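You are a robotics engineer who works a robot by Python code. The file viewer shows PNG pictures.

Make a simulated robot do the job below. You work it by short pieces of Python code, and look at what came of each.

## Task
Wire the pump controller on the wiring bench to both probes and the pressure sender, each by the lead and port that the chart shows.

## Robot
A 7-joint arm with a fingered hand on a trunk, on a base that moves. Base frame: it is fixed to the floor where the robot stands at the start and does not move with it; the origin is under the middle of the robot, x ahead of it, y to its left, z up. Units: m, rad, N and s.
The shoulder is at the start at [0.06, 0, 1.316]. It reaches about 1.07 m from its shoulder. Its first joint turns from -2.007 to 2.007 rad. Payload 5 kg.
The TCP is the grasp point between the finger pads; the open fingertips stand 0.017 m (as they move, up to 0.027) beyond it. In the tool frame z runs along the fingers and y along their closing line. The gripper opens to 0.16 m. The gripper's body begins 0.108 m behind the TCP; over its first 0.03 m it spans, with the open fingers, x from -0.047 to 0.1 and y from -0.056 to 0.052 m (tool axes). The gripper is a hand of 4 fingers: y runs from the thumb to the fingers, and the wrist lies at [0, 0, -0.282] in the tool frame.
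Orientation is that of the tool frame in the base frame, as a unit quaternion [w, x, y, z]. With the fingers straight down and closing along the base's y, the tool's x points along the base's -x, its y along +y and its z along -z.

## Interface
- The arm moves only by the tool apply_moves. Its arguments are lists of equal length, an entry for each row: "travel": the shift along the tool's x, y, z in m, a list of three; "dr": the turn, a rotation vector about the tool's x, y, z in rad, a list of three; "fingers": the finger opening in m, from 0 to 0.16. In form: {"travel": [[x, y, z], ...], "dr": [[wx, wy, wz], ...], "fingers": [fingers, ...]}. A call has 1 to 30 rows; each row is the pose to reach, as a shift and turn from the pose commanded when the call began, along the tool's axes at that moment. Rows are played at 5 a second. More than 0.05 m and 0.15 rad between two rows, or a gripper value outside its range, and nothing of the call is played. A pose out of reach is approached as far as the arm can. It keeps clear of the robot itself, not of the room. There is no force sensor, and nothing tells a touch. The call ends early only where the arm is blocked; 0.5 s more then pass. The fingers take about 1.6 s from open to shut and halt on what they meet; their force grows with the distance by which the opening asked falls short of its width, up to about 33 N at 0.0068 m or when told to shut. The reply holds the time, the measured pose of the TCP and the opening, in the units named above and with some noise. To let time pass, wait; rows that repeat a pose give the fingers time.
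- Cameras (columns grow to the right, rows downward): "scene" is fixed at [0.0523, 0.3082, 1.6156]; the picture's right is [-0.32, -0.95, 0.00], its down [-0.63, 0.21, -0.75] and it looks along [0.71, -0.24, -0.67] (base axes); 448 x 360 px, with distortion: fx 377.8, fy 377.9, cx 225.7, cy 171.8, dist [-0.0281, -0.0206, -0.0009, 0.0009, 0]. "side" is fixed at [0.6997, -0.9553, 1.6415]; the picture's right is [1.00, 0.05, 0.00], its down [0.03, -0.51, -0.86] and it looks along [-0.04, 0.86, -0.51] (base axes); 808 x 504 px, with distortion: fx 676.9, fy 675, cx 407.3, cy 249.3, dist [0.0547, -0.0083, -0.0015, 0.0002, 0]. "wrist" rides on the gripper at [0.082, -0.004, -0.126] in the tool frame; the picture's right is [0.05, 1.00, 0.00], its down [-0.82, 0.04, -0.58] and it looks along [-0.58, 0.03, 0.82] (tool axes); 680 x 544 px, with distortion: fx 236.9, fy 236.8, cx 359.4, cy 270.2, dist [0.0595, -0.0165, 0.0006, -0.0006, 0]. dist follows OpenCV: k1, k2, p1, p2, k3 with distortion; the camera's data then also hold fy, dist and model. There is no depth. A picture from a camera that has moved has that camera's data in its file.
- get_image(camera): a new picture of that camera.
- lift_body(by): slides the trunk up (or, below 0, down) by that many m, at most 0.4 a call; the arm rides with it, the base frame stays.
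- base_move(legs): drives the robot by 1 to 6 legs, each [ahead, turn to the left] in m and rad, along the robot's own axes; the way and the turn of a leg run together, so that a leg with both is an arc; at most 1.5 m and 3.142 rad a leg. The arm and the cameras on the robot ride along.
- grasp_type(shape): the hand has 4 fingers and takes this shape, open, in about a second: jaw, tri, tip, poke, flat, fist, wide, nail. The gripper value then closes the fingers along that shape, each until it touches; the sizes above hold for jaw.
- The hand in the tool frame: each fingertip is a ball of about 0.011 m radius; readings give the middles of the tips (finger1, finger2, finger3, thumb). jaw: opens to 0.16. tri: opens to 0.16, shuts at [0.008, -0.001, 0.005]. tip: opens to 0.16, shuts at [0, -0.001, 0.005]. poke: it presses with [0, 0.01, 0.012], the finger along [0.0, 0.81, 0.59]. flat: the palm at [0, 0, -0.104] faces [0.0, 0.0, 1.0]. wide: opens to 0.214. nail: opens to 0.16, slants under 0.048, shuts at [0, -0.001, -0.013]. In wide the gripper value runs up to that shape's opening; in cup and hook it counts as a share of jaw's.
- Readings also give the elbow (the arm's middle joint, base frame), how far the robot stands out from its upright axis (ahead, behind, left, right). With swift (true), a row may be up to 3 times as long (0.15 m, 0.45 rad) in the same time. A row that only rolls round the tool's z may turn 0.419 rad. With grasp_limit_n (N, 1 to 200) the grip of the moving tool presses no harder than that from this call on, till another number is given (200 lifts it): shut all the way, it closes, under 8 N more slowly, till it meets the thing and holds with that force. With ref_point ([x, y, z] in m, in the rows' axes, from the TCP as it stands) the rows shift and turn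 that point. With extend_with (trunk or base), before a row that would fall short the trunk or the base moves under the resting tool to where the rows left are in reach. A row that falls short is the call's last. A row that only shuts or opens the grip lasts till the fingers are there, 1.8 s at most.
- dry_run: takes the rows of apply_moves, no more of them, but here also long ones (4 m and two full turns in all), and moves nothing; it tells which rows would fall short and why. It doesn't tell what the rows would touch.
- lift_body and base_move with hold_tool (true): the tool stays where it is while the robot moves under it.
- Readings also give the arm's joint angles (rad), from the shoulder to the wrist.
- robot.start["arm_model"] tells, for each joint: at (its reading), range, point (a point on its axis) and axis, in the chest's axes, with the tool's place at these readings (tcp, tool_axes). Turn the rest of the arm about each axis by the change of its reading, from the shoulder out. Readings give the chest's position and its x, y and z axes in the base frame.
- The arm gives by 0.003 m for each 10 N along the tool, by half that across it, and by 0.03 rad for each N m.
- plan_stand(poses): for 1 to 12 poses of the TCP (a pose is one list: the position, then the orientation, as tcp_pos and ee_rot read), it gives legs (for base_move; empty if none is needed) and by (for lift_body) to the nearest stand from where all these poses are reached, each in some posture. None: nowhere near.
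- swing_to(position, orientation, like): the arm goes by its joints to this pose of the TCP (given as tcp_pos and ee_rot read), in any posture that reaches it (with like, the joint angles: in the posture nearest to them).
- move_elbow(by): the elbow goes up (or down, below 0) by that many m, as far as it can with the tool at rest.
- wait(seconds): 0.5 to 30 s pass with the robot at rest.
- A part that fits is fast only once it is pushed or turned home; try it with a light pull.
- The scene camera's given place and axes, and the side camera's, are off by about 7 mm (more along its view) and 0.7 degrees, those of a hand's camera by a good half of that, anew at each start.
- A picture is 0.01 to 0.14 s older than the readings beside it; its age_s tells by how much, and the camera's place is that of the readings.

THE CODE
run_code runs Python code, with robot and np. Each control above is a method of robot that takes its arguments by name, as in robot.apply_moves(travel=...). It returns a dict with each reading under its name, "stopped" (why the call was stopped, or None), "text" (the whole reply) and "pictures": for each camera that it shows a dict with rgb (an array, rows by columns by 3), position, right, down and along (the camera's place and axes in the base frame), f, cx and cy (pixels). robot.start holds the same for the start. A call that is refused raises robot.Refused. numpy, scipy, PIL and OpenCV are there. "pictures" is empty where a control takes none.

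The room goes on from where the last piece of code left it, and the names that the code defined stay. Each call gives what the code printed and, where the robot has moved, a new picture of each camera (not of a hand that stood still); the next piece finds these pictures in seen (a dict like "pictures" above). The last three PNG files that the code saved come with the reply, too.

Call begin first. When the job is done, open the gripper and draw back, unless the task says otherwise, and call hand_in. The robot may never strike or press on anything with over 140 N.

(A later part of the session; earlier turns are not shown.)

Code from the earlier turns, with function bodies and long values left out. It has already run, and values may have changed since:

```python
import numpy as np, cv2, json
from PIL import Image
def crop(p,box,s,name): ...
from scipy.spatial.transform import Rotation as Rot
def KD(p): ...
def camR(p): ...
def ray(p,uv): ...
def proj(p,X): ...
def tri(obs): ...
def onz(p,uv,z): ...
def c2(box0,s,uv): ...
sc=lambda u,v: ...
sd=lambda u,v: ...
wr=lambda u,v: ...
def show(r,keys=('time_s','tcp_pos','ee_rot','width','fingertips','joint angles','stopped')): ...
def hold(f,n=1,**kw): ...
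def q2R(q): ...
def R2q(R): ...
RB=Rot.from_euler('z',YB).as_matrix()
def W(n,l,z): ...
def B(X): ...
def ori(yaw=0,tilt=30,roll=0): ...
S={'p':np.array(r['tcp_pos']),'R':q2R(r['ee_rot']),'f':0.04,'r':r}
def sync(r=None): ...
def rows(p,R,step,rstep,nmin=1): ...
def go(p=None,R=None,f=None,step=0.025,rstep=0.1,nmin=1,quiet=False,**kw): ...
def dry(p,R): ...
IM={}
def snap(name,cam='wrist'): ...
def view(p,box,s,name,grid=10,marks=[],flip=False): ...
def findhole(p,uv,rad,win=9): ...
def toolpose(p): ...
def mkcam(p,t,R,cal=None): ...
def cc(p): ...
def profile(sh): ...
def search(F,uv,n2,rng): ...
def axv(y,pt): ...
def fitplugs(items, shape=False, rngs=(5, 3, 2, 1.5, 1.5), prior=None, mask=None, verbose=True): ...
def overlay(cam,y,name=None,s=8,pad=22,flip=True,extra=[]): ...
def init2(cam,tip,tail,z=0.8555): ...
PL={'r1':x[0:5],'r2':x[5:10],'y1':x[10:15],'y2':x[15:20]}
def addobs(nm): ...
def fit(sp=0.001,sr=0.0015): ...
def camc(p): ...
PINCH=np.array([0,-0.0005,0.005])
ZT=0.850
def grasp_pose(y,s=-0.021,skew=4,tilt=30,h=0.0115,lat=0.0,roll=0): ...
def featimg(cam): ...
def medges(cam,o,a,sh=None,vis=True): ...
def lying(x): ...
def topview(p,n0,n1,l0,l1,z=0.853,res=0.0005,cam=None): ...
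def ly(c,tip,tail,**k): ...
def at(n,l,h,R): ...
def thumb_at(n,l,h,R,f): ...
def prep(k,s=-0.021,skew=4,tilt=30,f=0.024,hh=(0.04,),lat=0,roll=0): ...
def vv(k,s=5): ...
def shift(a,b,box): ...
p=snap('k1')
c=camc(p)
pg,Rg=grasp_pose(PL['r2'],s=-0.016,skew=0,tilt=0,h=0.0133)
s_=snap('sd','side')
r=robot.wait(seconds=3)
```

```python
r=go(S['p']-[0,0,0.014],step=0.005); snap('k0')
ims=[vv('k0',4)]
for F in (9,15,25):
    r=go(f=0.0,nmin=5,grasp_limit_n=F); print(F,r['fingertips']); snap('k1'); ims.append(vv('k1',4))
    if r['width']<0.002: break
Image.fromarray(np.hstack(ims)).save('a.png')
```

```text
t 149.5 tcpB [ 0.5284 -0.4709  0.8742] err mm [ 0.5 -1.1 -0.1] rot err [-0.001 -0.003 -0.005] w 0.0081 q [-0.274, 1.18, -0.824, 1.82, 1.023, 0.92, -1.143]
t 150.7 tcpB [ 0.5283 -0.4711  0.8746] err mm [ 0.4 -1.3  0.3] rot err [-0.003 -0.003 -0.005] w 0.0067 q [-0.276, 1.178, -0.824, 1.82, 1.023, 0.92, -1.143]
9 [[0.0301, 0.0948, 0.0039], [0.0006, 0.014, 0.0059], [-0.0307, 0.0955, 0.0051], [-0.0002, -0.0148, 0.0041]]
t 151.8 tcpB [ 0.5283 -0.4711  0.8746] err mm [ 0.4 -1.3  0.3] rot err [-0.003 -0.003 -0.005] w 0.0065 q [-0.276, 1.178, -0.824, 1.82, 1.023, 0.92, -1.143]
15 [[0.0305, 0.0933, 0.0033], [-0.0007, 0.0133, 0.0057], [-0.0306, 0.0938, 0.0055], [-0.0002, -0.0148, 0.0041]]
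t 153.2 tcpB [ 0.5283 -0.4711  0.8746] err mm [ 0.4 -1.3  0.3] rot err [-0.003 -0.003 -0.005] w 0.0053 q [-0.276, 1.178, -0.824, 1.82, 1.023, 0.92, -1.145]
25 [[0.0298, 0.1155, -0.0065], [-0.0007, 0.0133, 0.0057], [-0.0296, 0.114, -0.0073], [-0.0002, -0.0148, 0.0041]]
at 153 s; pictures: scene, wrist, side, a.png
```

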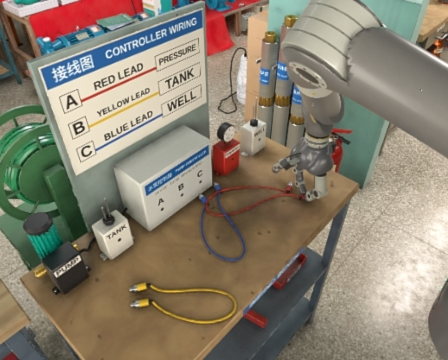

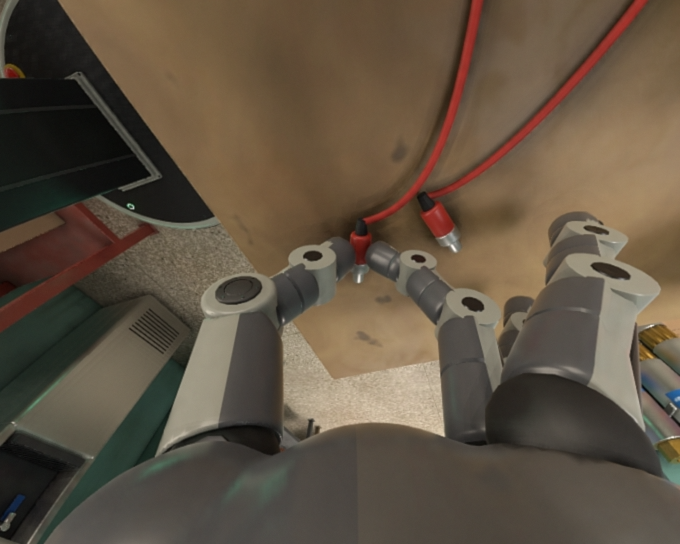

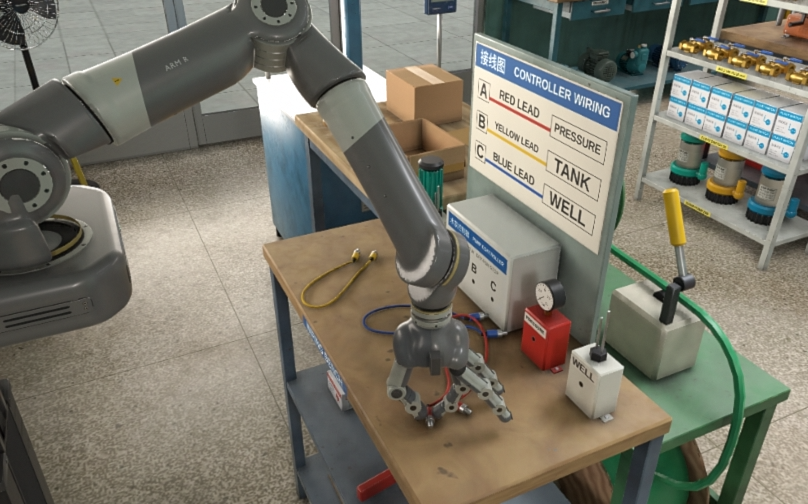

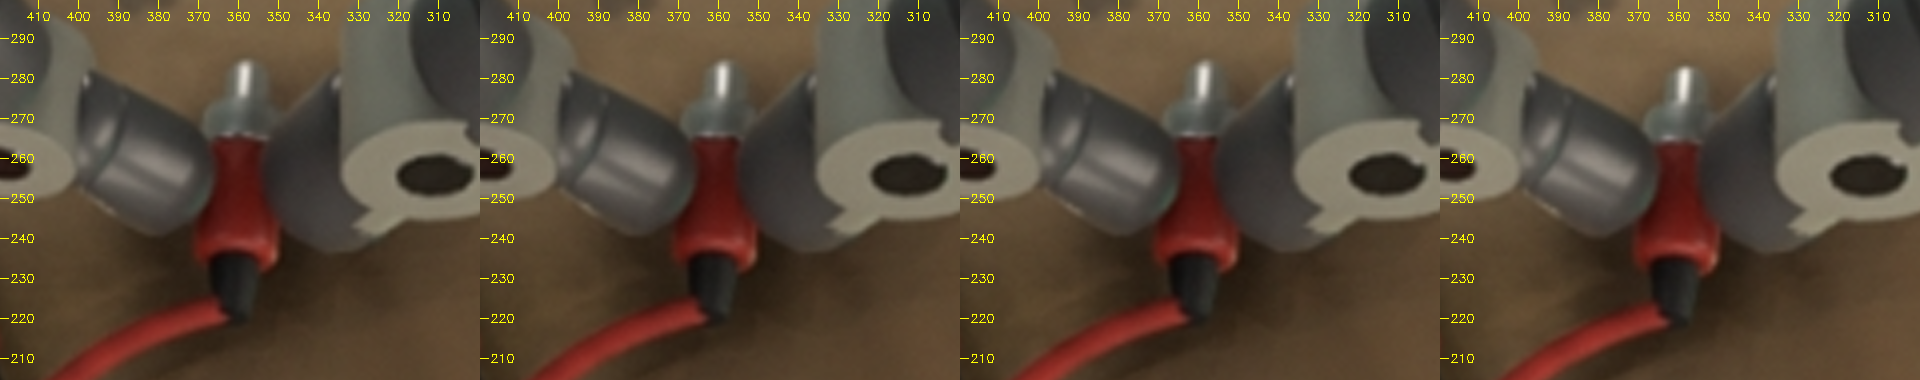

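```python
r=go(S['p']-[0,0,0.005]+W(-0.004,0,0),step=0.003)
r=go(f=0.024,nmin=2); r=go(S['p']+[0,0,0.035],step=0.01)
GP=dict(s=-0.0205,skew=10,tilt=15)
im=prep('r1',f=0.024,hh=(0.045,0.03),**GP)
pg,Rg=grasp_pose(PL['r1'],h=0.0142,**GP); r=go(pg,Rg,step=0.008); p=snap('k0');c=camc(p)
y=fitplugs([([c],PL['r1'])],prior=lying,rngs=(4,3,2,1.5));print(y)
Image.fromarray(np.hstack([im,overlay(c,y)])).save('a.png')
```

```text
t 154.1 tcpB [ 0.5243 -0.4701  0.8708] err mm [ 0.4 -0.4  1.5] rot err [-0.003 -0.003 -0.005] w 0.0057 q [-0.279, 1.197, -0.827, 1.826, 1.056, 0.92, -1.169]
t 155.8 tcpB [ 0.5249 -0.4703  0.8693] err mm [ 1.  -0.6  0. ] rot err [-0.003 -0.003 -0.005] w 0.0243 q [-0.279, 1.199, -0.826, 1.826, 1.056, 0.92, -1.168]
t 157.1 tcpB [ 0.5244 -0.4698  0.9042] err mm [ 0.5 -0.1 -0.1] rot err [-0.003 -0.003 -0.005] w 0.0243 q [-0.304, 1.131, -0.864, 1.857, 0.983, 0.951, -1.145]
median res px 0.149 n 109
r1 [ 0.5891 -0.4838  0.857  -1.2003  0.0011] -68.77464626156932
median res px 0.144 n 108
r1 [ 0.5885 -0.4836  0.857  -1.2029  0.0034] -68.92221397347609
t 161.0 tcpB [ 0.5803 -0.4631  0.8712] err mm [-0.6  0.   2.2] rot err [-0.002 -0.003  0.004] w 0.0246 q [-0.309, 1.119, -0.672, 1.827, 1.107, 0.457, -1.822]
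median res px 0.181 n 105
[ 0.5867 -0.4828  0.857  -1.2111  0.0015]
at 161 s; pictures: scene, wrist, side, a.png
```

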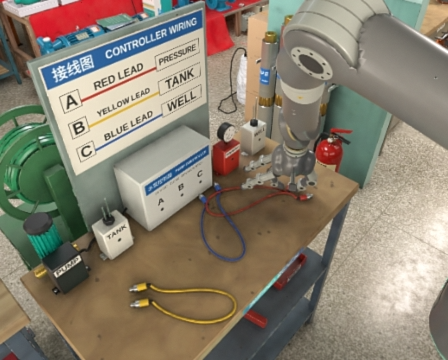

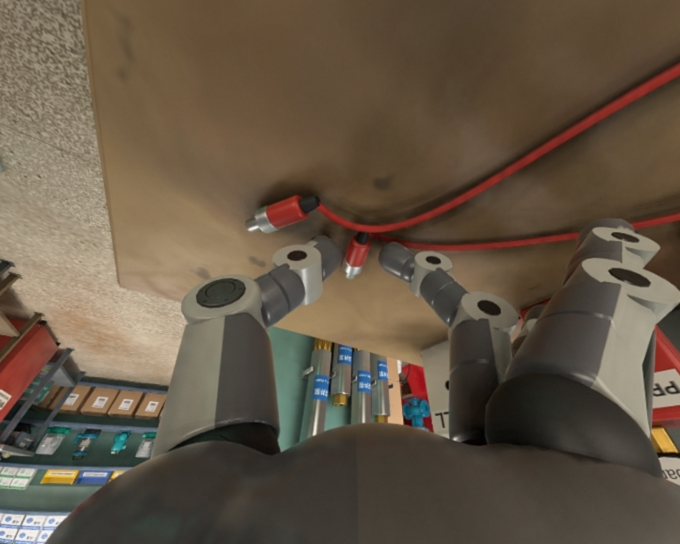

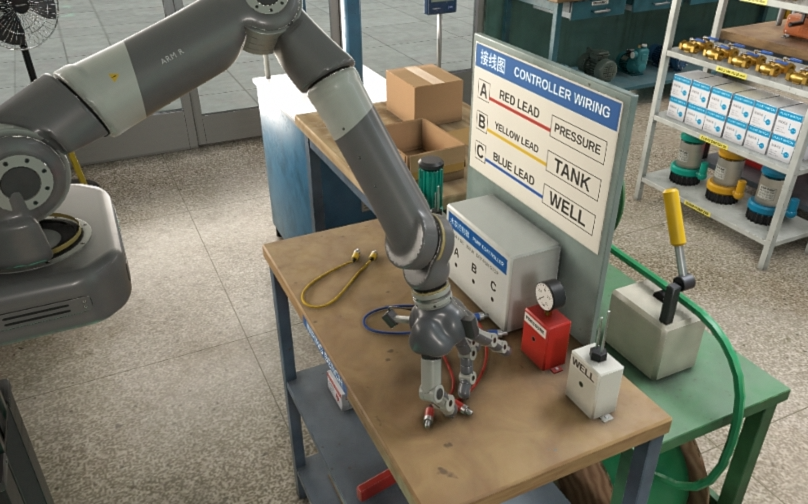

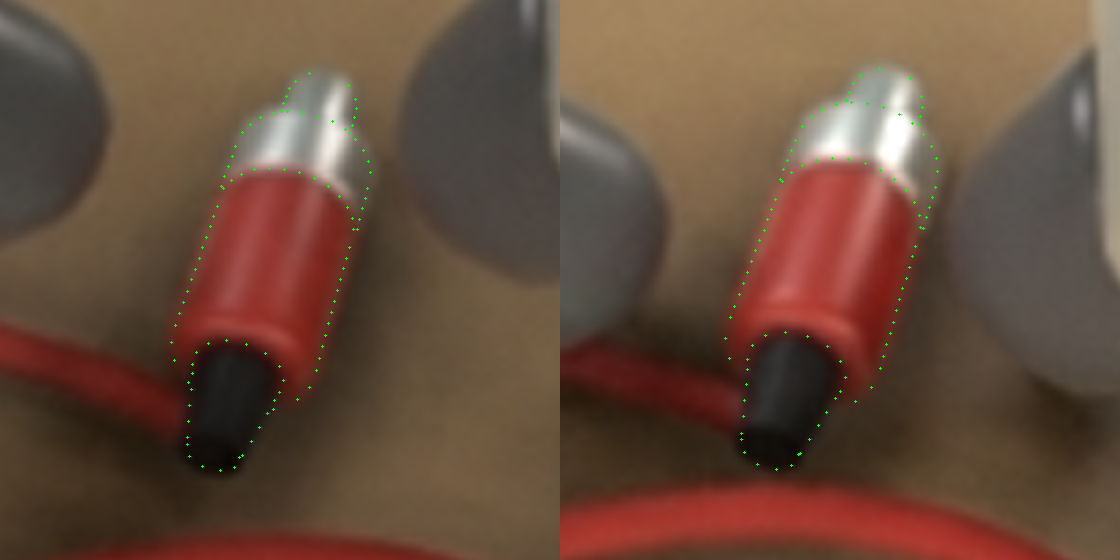

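```python
def closelift(F=5,dz=0.025,step=0.004):
    n=int(np.ceil(dz/step)); up=S['R'].T@np.array([0,0,1.])
    tr=[[0,0,0]]+[(up*dz*(i+1)/n).tolist() for i in range(n)]
    r=robot.apply_moves(travel=tr,dr=[[0,0,0]]*(n+1),fingers=[0.0]*(n+1),grasp_limit_n=F)
    S['p']=S['p']+[0,0,dz];S['f']=0.0;S['r']=r; print(r['stopped'],r['width'],r['fingertips'],B(np.array(r['tcp_pos'])-S['p']))
    return r
Y0=y.copy()
closelift(5); snap('k1')
Image.fromarray(np.hstack([vv(k,7) for k in('k0','k1')])).save('a.png')
```

```text
None 0.0 [[0.0291, 0.1143, -0.0061], [-0.0004, 0.0105, 0.006], [-0.0305, 0.1143, -0.0059], [-0.0003, -0.0087, 0.0037]] [-0.0009 -0.0005  0.0005]
at 167 s; pictures: scene, wrist, side, a.png
```

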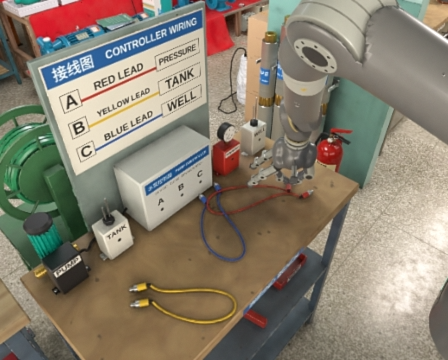

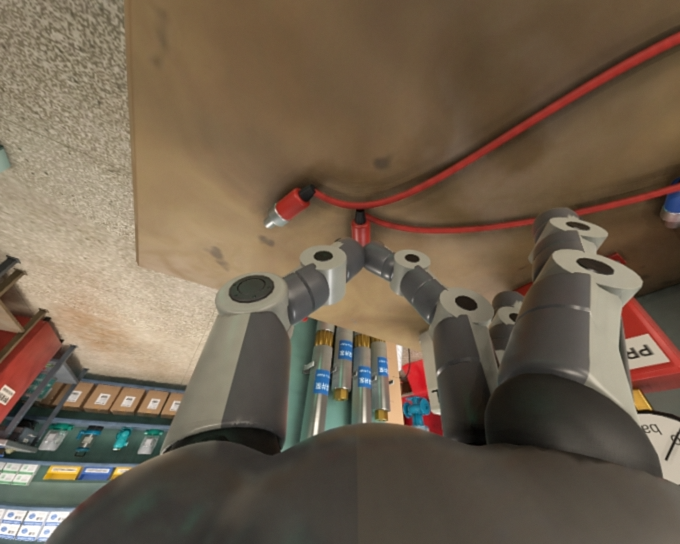

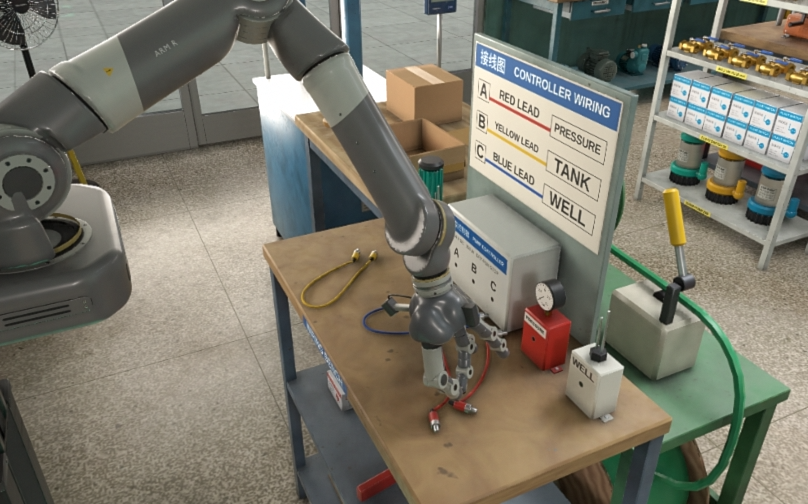

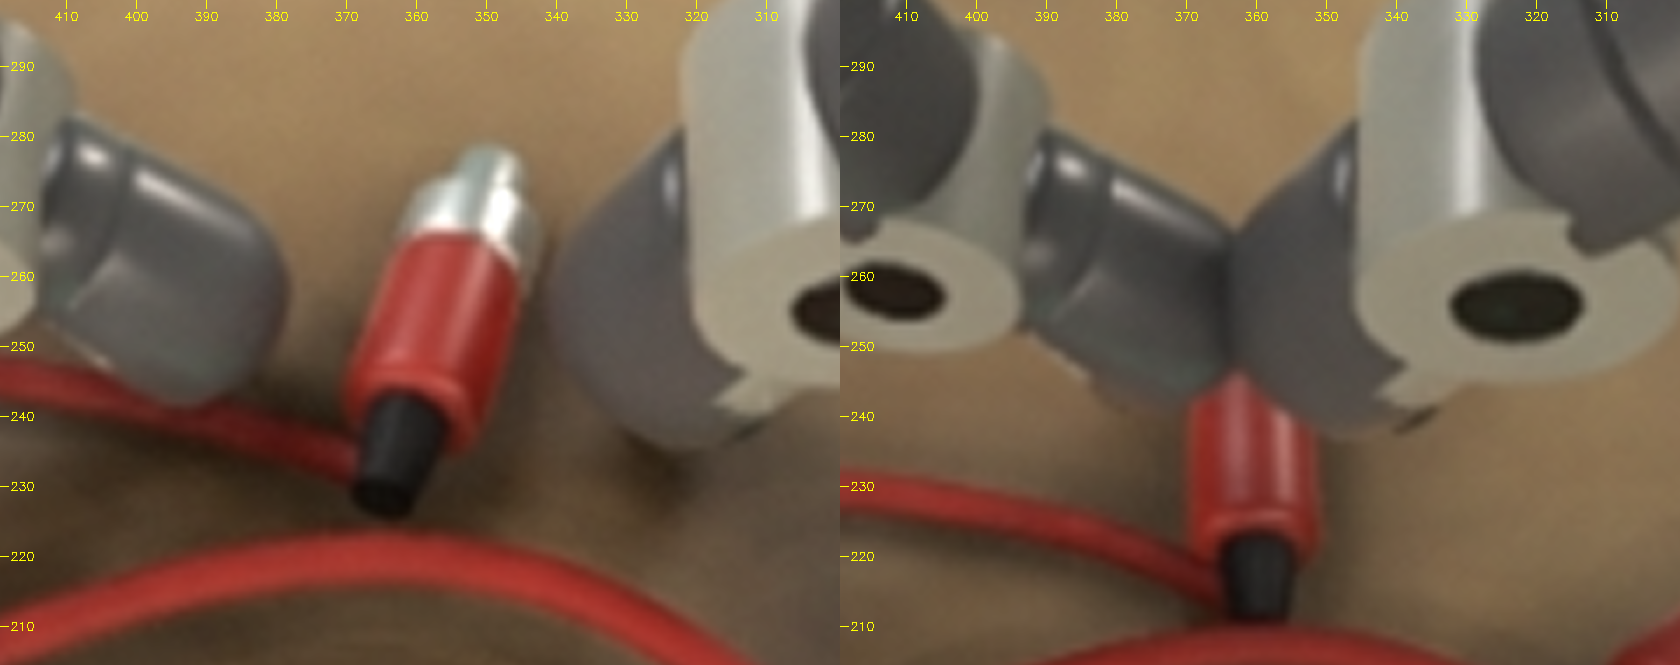

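```python
go(S['p']+[0,0,0.015],f=0.026,nmin=4)
p=snap('k0');c=camc(p)
Image.fromarray(topview(p,0.42,0.70,-0.66,-0.36,z=0.85,res=0.0004)).save('a.png')
view(p,(250,140,450,300),5,'b.png',flip=True)
```

```text
t 169.2 tcpB [ 0.5806 -0.4634  0.9096] err mm [-0.2 -0.3  0.6] rot err [-0.002 -0.     0.004] w 0.0259 q [-0.353, 1.052, -0.733, 1.866, 1.012, 0.513, -1.778]
at 169 s; pictures: scene, wrist, side, a.png, b.png
```

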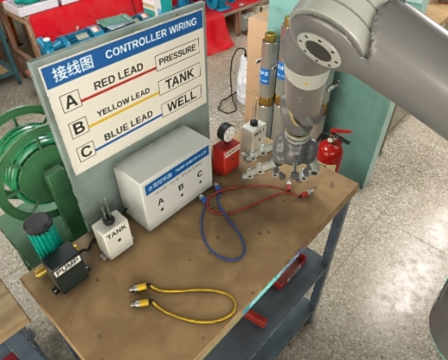

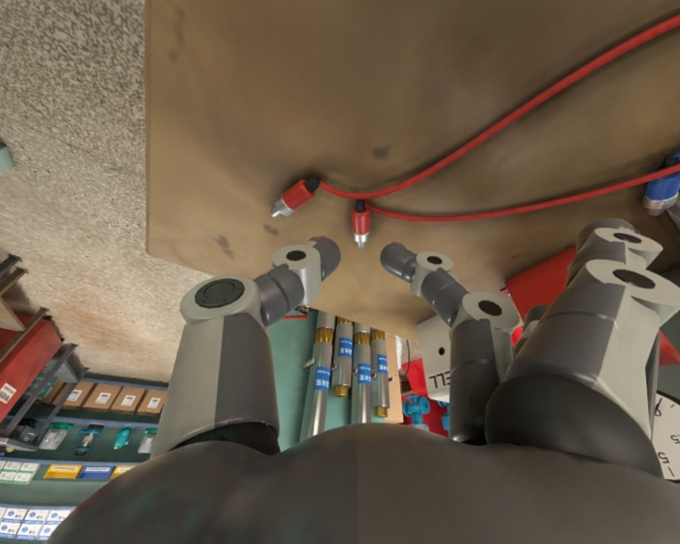

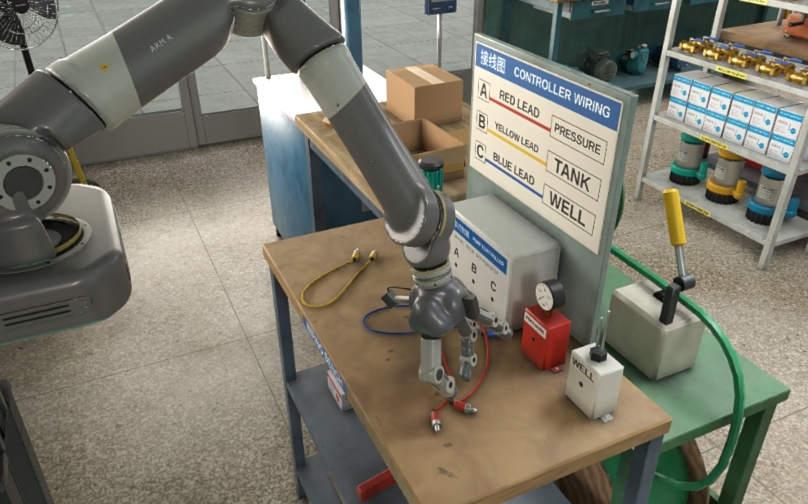

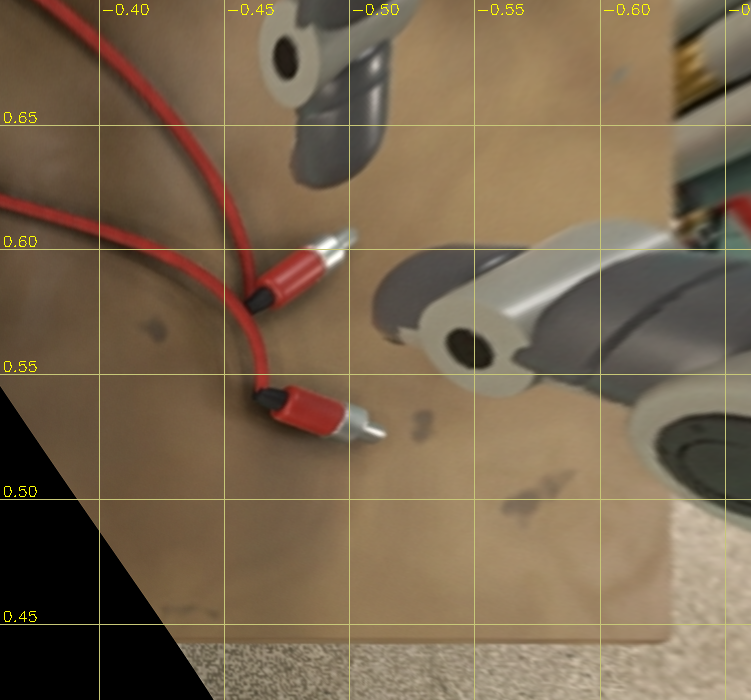

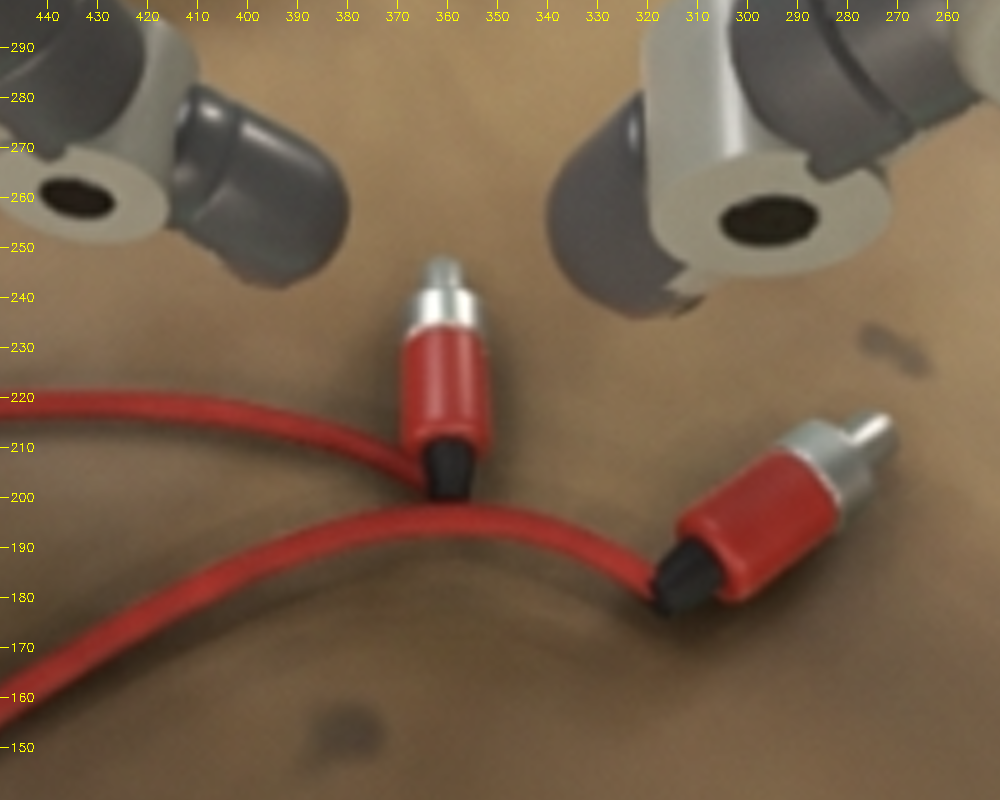

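```python
PL['r1']=ly(c,(361,248),(359,199));print(PL['r1'])
GP=dict(s=-0.011,skew=0,tilt=0)
im=prep('r1',f=0.021,hh=(0.04,0.026),**GP)
pg,Rg=grasp_pose(PL['r1'],h=0.013,**GP); r=go(pg,Rg,step=0.006); p=snap('k0');c=camc(p)
y=fitplugs([([c],PL['r1'])],prior=lying,rngs=(4,3,2,1.5));print(y)
Image.fromarray(np.hstack([im,overlay(c,y)])).save('a.png')
```

```text
len 0.051085442900667535
median res px 0.201 n 108
[ 0.5954 -0.4848  0.8569 -0.9488 -0.0033]
median res px 0.134 n 117
r1 [ 0.5959 -0.4833  0.8569 -0.9419 -0.0022] -53.96948964183185
median res px 0.25 n 115
r1 [ 0.595  -0.4837  0.857  -0.9494 -0.0022] -54.39803091170256
t 172.0 tcpB [ 0.5886 -0.4747  0.8699] err mm [-0.4 -0.2  1.9] rot err [ 0. -0. -0.] w 0.0197 q [-0.143, 1.175, -0.675, 1.599, 0.777, 0.873, -1.874]
median res px 0.215 n 113
[ 0.595  -0.4834  0.8569 -0.9453 -0.0044]
at 172 s; pictures: scene, wrist, side, a.png
```

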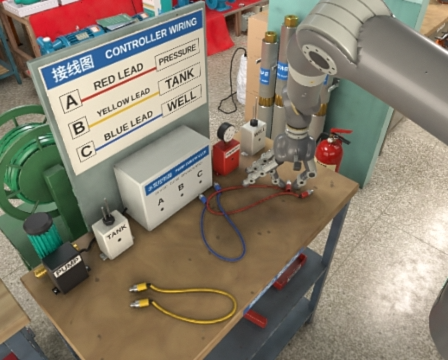

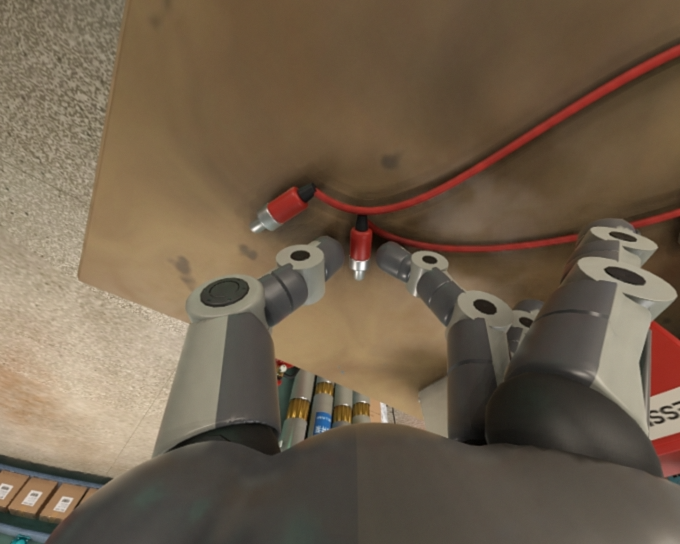

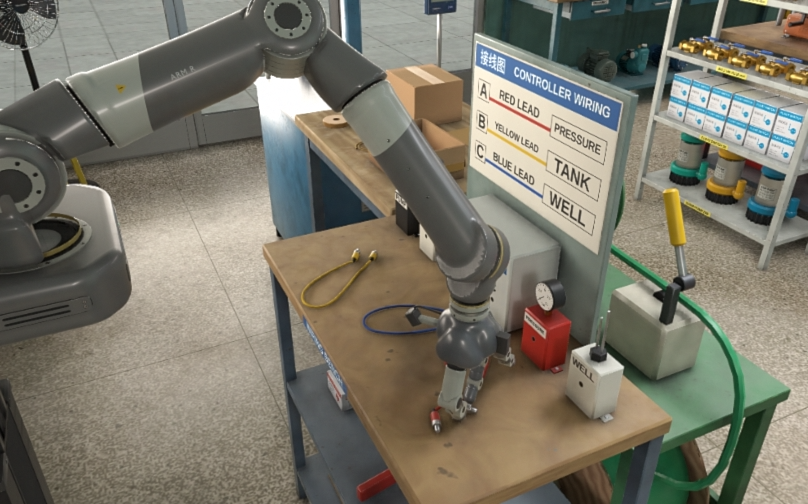

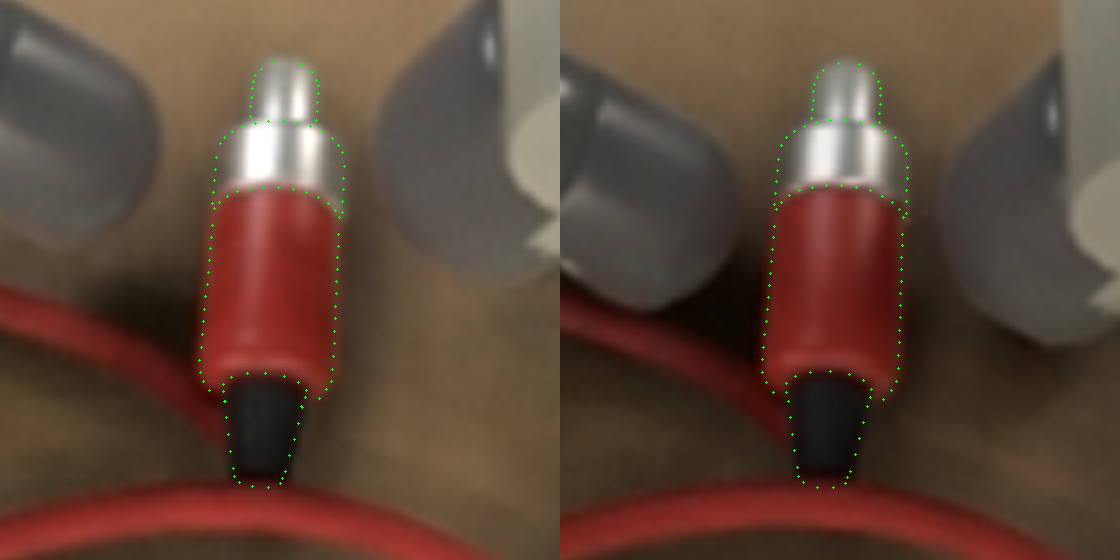

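```python
def totool(y,p=None,R=None):
    p=S['p'] if p is None else p; R=S['R'] if R is None else R
    return R.T@(W(*y[:3])-p),R.T@axv(*y[3:])
def fromtool(h,p=None,R=None):
    p=S['p'] if p is None else p; R=S['R'] if R is None else R
    o=B(p+R@h[0]);a=B(R@h[1]); return np.array([*o,np.arctan2(a[1],a[0]),np.arcsin(a[2])])
HP=totool(y);print(HP)
closelift(5,0.02); snap('k1')
Image.fromarray(np.hstack([vv(k,7) for k in('k0','k1')])).save('a.png')
```

```text
(array([-0.0107, -0.0003,  0.0111]), array([-1.    ,  0.0041,  0.0044]))
None 0.0079 [[0.0302, 0.1104, -0.003], [0.0002, 0.0145, 0.0054], [-0.03, 0.1119, -0.004], [-0.0002, -0.0177, 0.0043]] [-0.0003 -0.0011 -0.0006]
at 174 s; pictures: scene, wrist, side, a.png
```

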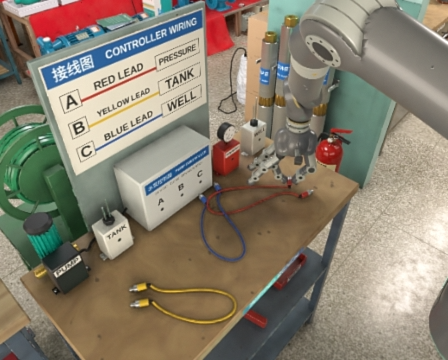

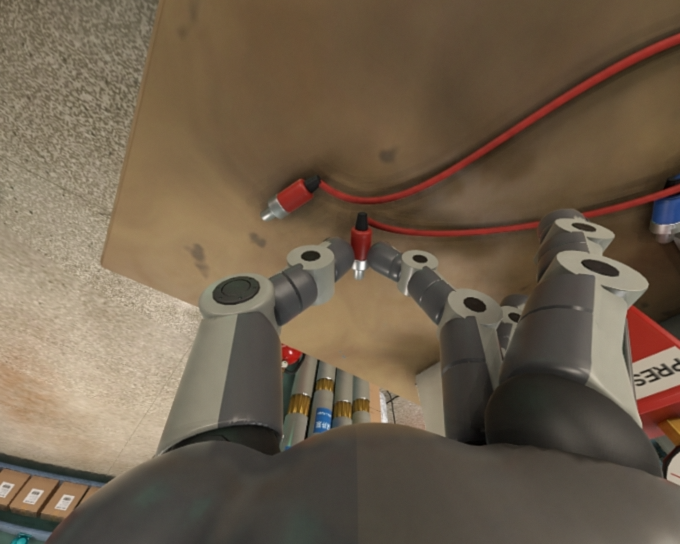

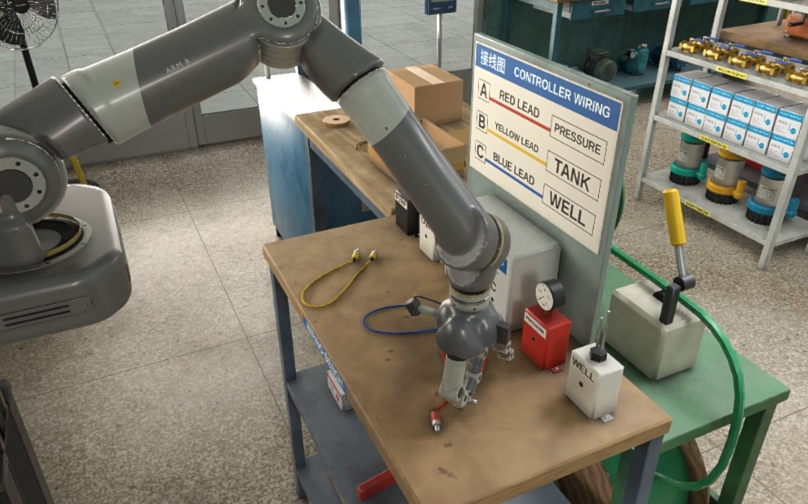

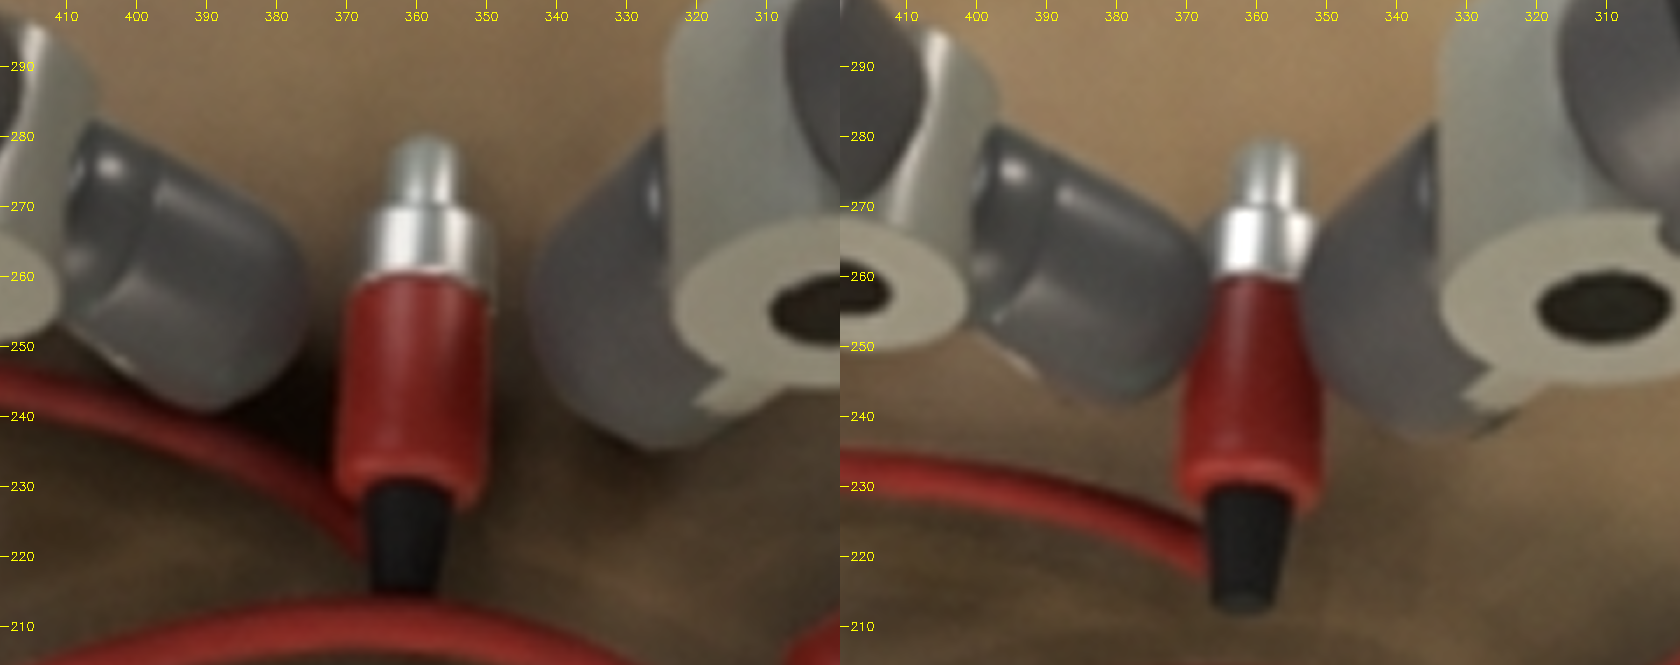

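```python
def place(n,l,z,R,h=None):
    h=HP if h is None else h
    return W(n,l,z)-R@h[0]
go(S['p']+[0,0,0.035],step=0.01)
Re=ori(-90,0,25)
dry(place(0.447,-0.45,0.857,Re),Re)
go(place(0.447,-0.45,0.90,Re),Re,step=0.01,rstep=0.06)
go(place(0.447,-0.45,0.868,Re),Re,step=0.008); p=snap('k0')
view(p,(260,170,460,330),6,'a.png',flip=True)
```

```text
t 175.4 tcpB [ 0.5882 -0.4746  0.9236] err mm [-0.8 -0.1  0.6] rot err [ 0.    -0.003 -0.   ] w 0.0079 q [-0.182, 1.079, -0.731, 1.649, 0.703, 0.941, -1.871]
every row is in reach
fingertips at the last pose, as now bent (base frame): [[0.672, -0.096, 0.916], [0.614, -0.163, 0.868], [0.702, -0.148, 0.918], [0.588, -0.177, 0.857]]
t 179.0 tcpB [ 0.4421 -0.4405  0.9098] err mm [-0.5 -1.2 -0.4] rot err [-0.001  0.005  0.001] w 0.0079 q [-0.045, 0.866, -0.559, 2.412, 2.07, 0.841, -2.789]
t 180.3 tcpB [ 0.4426 -0.4413  0.8794] err mm [ 0.1 -2.   1.2] rot err [-0.001  0.005  0.001] w 0.0079 q [-0.058, 0.983, -0.553, 2.37, 2.114, 0.92, -2.826]
at 180 s; pictures: scene, wrist, side, a.png
```

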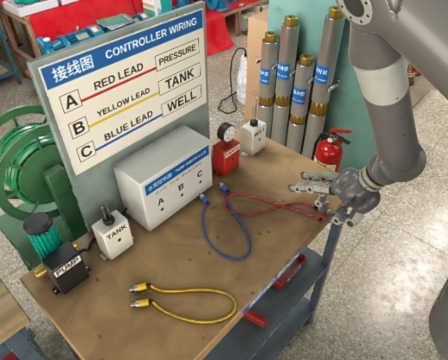

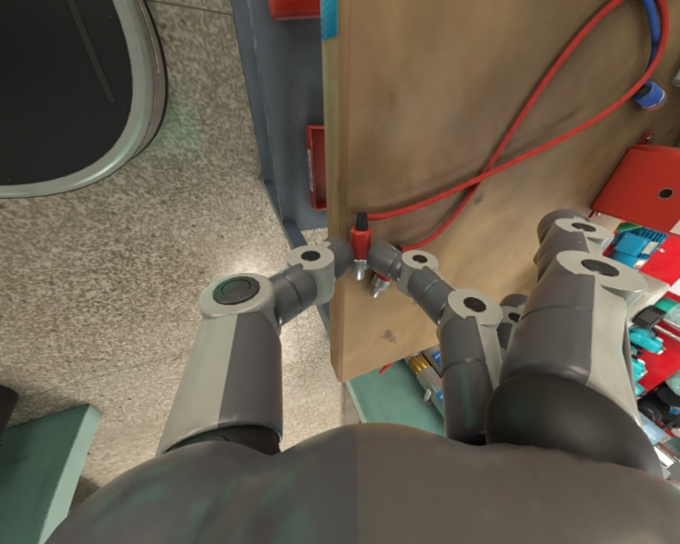

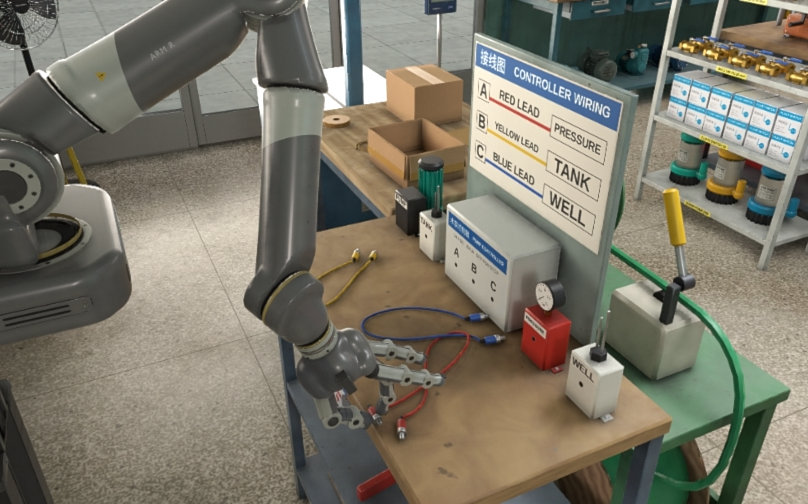

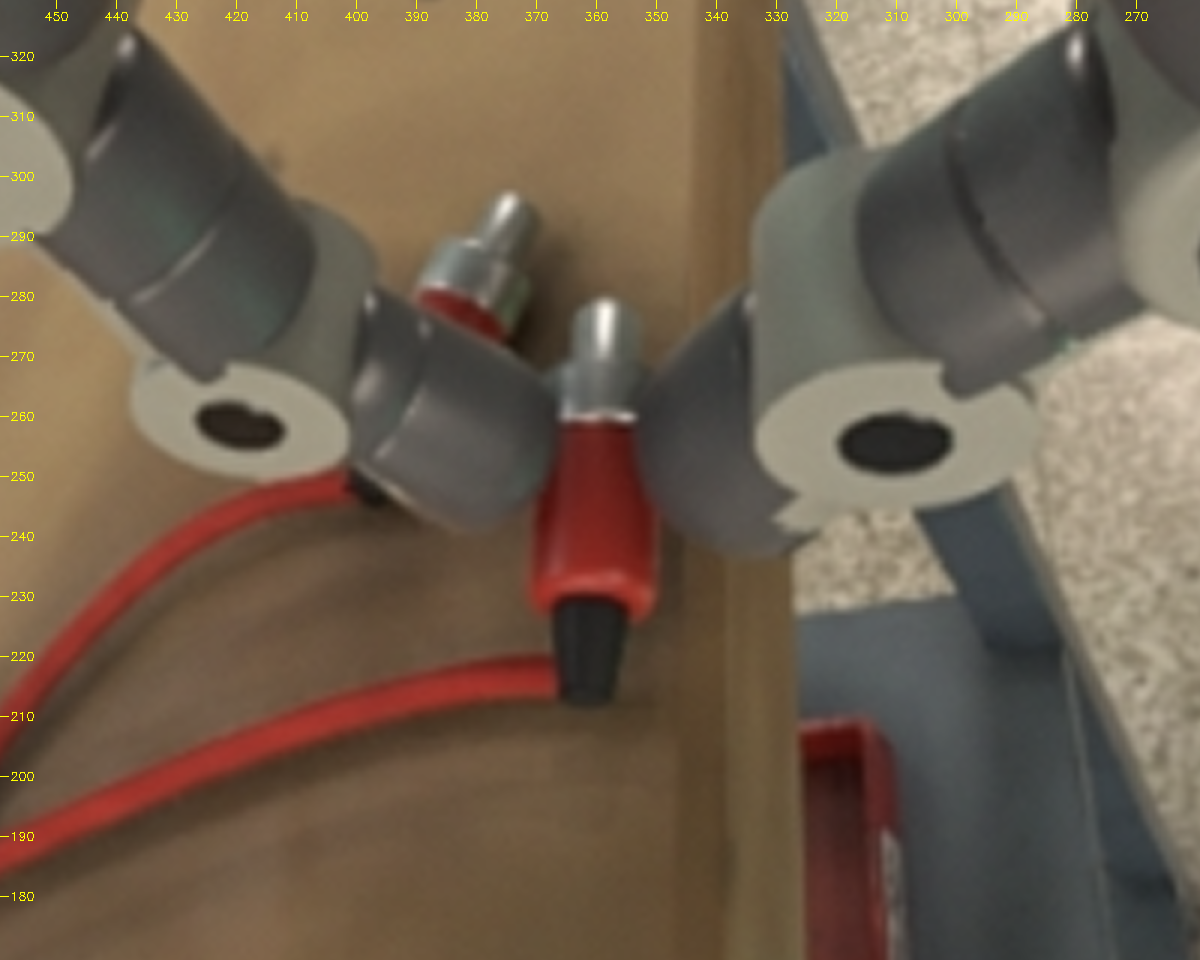

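```python
def edge_report(p,name='a.png'):
    c=camc(p); y=fromtool(HP,p['cp'],p['cR']); l0=y[1]
    im=topview(p,0.42,0.48,l0-0.07,l0+0.10,z=0.85,res=0.0001,cam=c)
    prof=topview(p,0.425,0.465,l0+0.045,l0+0.095,z=0.85,res=0.0002,cam=c)[:,45:].astype(float).mean(2); prof=np.median(prof,1); g=np.gradient(cv2.GaussianBlur(prof[:,None],(1,0),0,sigmaY=1.5)[:,0]) 
    ns=np.arange(0.465,0.425,-0.0002)[:len(g)]
    pk=[(round(ns[i],4),round(g[i],1)) for i in range(2,len(g)-2) if abs(g[i])>0.35 and abs(g[i])==np.abs(g[max(0,i-5):i+6]).max()]
    print('edges',pk); 
    if name: Image.fromarray(im).save(name)
go(place(0.447,-0.45,0.885,Re),Re,step=0.008)
go(place(0.447,-0.37,0.885,Re),Re,step=0.008)
go(place(0.447,-0.37,0.864,Re),Re,step=0.008); p=snap('k0')
edge_report(p)
dry(place(0.447,-0.37,0.857,ori(-90,35,25)),ori(-90,35,25))
```

```text
t 181.3 tcpB [ 0.443  -0.4381  0.8951] err mm [ 0.4  1.2 -0.1] rot err [-0.002  0.003  0.001] w 0.0079 q [-0.07, 0.93, -0.571, 2.393, 2.087, 0.892, -2.796]
t 183.8 tcpB [ 0.4418 -0.361   0.8951] err mm [-0.8 -1.7 -0.1] rot err [-0.002  0.003  0.001] w 0.0076 q [-0.37, 0.956, -0.607, 2.477, 2.248, 0.923, -2.697]
t 184.8 tcpB [ 0.4422 -0.3602  0.8749] err mm [-0.4 -0.9  0.7] rot err [-0.002  0.003  0.001] w 0.0076 q [-0.387, 1.044, -0.604, 2.447, 2.265, 0.983, -2.698]
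edges [(np.float64(0.4504), np.float64(7.6)), (np.float64(0.4434), np.float64(1.8)), (np.float64(0.4396), np.float64(-1.8)), (np.float64(0.4366), np.float64(6.0)), (np.float64(0.434), np.float64(1.5)), (np.float64(0.4298), np.float64(-10.9)), (np.float64(0.426), np.float64(-0.4))]
every row is in reach
fingertips at the last pose, as now bent (base frame): [[0.642, -0.02, 0.893], [0.577, -0.09, 0.861], [0.655, -0.067, 0.928], [0.551, -0.103, 0.85]]
at 185 s; pictures: scene, wrist, side, a.png
```

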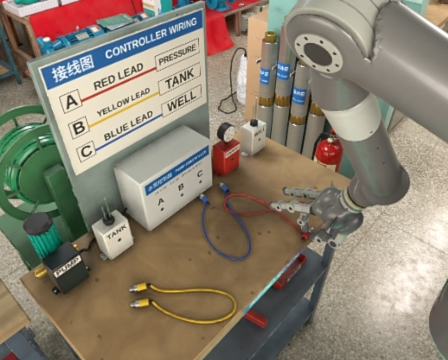

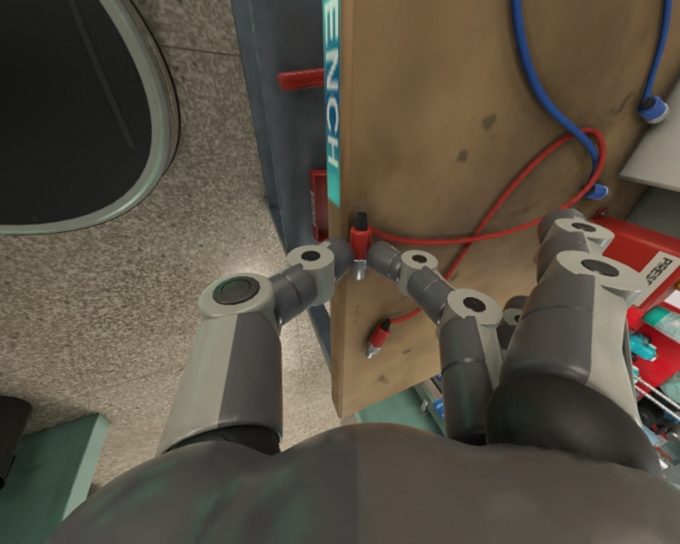

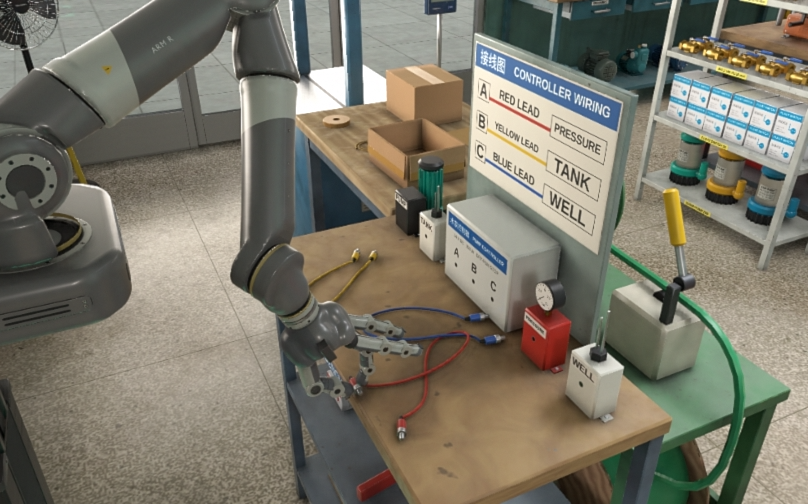

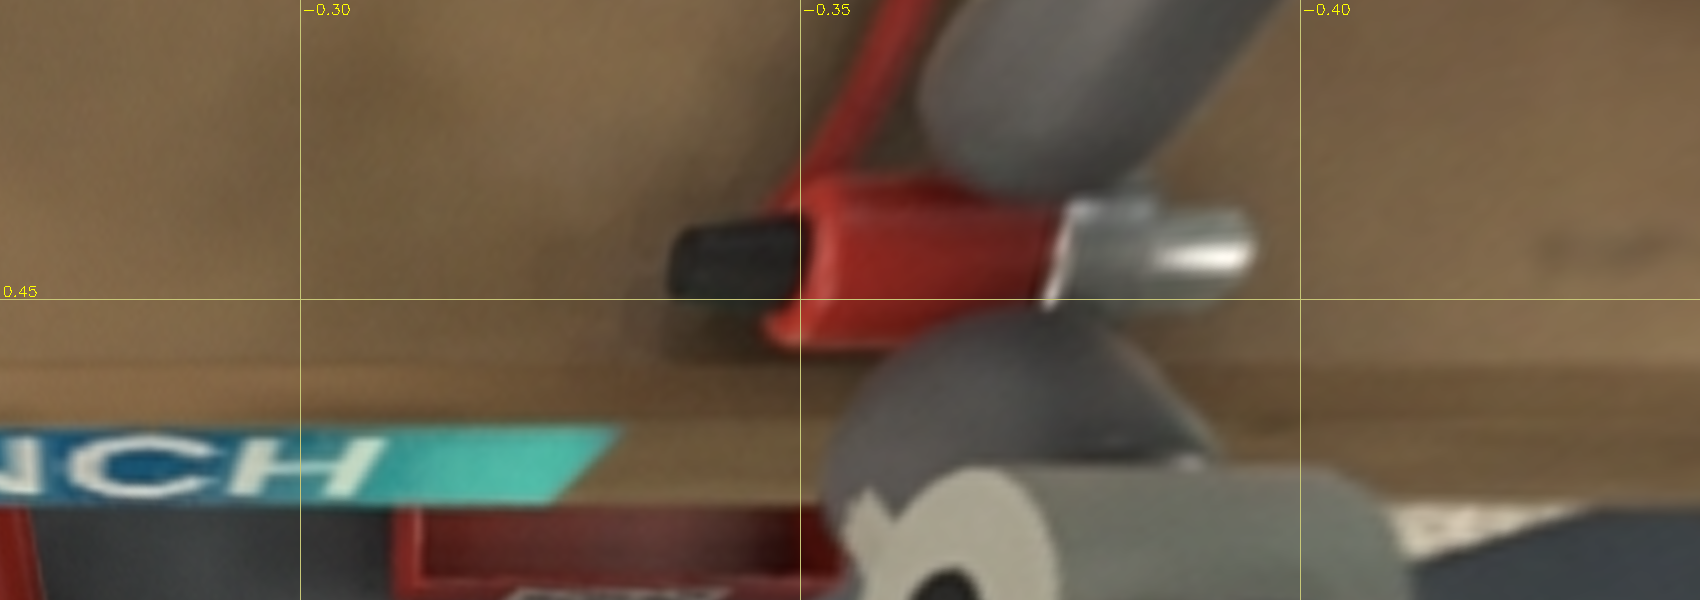

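```python
def ori2(yaw,roll,skew,tilt,pitch=0):
    return RB@Rot.from_euler('z',yaw,degrees=True).as_matrix()@Rot.from_euler('y',-pitch,degrees=True).as_matrix()@Rot.from_euler('x',roll,degrees=True).as_matrix()@RB.T@ori(skew,tilt)
Re=ori(-90,0,23)
go(place(0.444,-0.41,0.866,Re),Re,step=0.006)
R2=ori2(-90,23,6,42); dry(W(0.444,-0.39,0.858)-R2@PINCH,R2)
go(place(0.444,-0.41,0.857,Re),Re,step=0.003); p=snap('k0'); edge_report(p,None)
y=fromtool(HP); c=camc(p); y=fitplugs([([c],y)],prior=lying,rngs=(3,2,1.5)); print(y,fromtool(HP))
Image.fromarray(np.hstack([view(p,(280,190,440,300),6,None,flip=True),cv2.resize(overlay(c,y),(660,660))])).save('a.png')
```

```text
t 186.5 tcpB [ 0.4399 -0.3992  0.8756] err mm [-0.   0.1 -0.8] rot err [ 0.002 -0.006  0.001] w 0.0076 q [-0.293, 1.045, -0.648, 2.41, 2.133, 0.983, -2.684]
every row is in reach
fingertips at the last pose, as now bent (base frame): [[0.65, -0.042, 0.887], [0.589, -0.119, 0.863], [0.663, -0.082, 0.93], [0.565, -0.135, 0.852]]
t 187.3 tcpB [ 0.4386 -0.3999  0.8679] err mm [-1.3 -0.6  0.5] rot err [-0.004 -0.     0.   ] w 0.0076 q [-0.297, 1.07, -0.641, 2.396, 2.15, 0.983, -2.683]
edges [(np.float64(0.462), np.float64(-0.8)), (np.float64(0.454), np.float64(0.5)), (np.float64(0.4524), np.float64(0.4)), (np.float64(0.4504), np.float64(8.0)), (np.float64(0.4434), np.float64(-0.4)), (np.float64(0.4392), np.float64(-0.8)), (np.float64(0.4376), np.float64(0.9)), (np.float64(0.4292), np.float64(-6.0))]
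median res px 0.221 n 108
[ 0.4439 -0.4098  0.8569 -1.5686  0.0007] [ 0.444  -0.41    0.857  -1.5653 -0.0025]
at 187 s; pictures: scene, wrist, side, a.png
```

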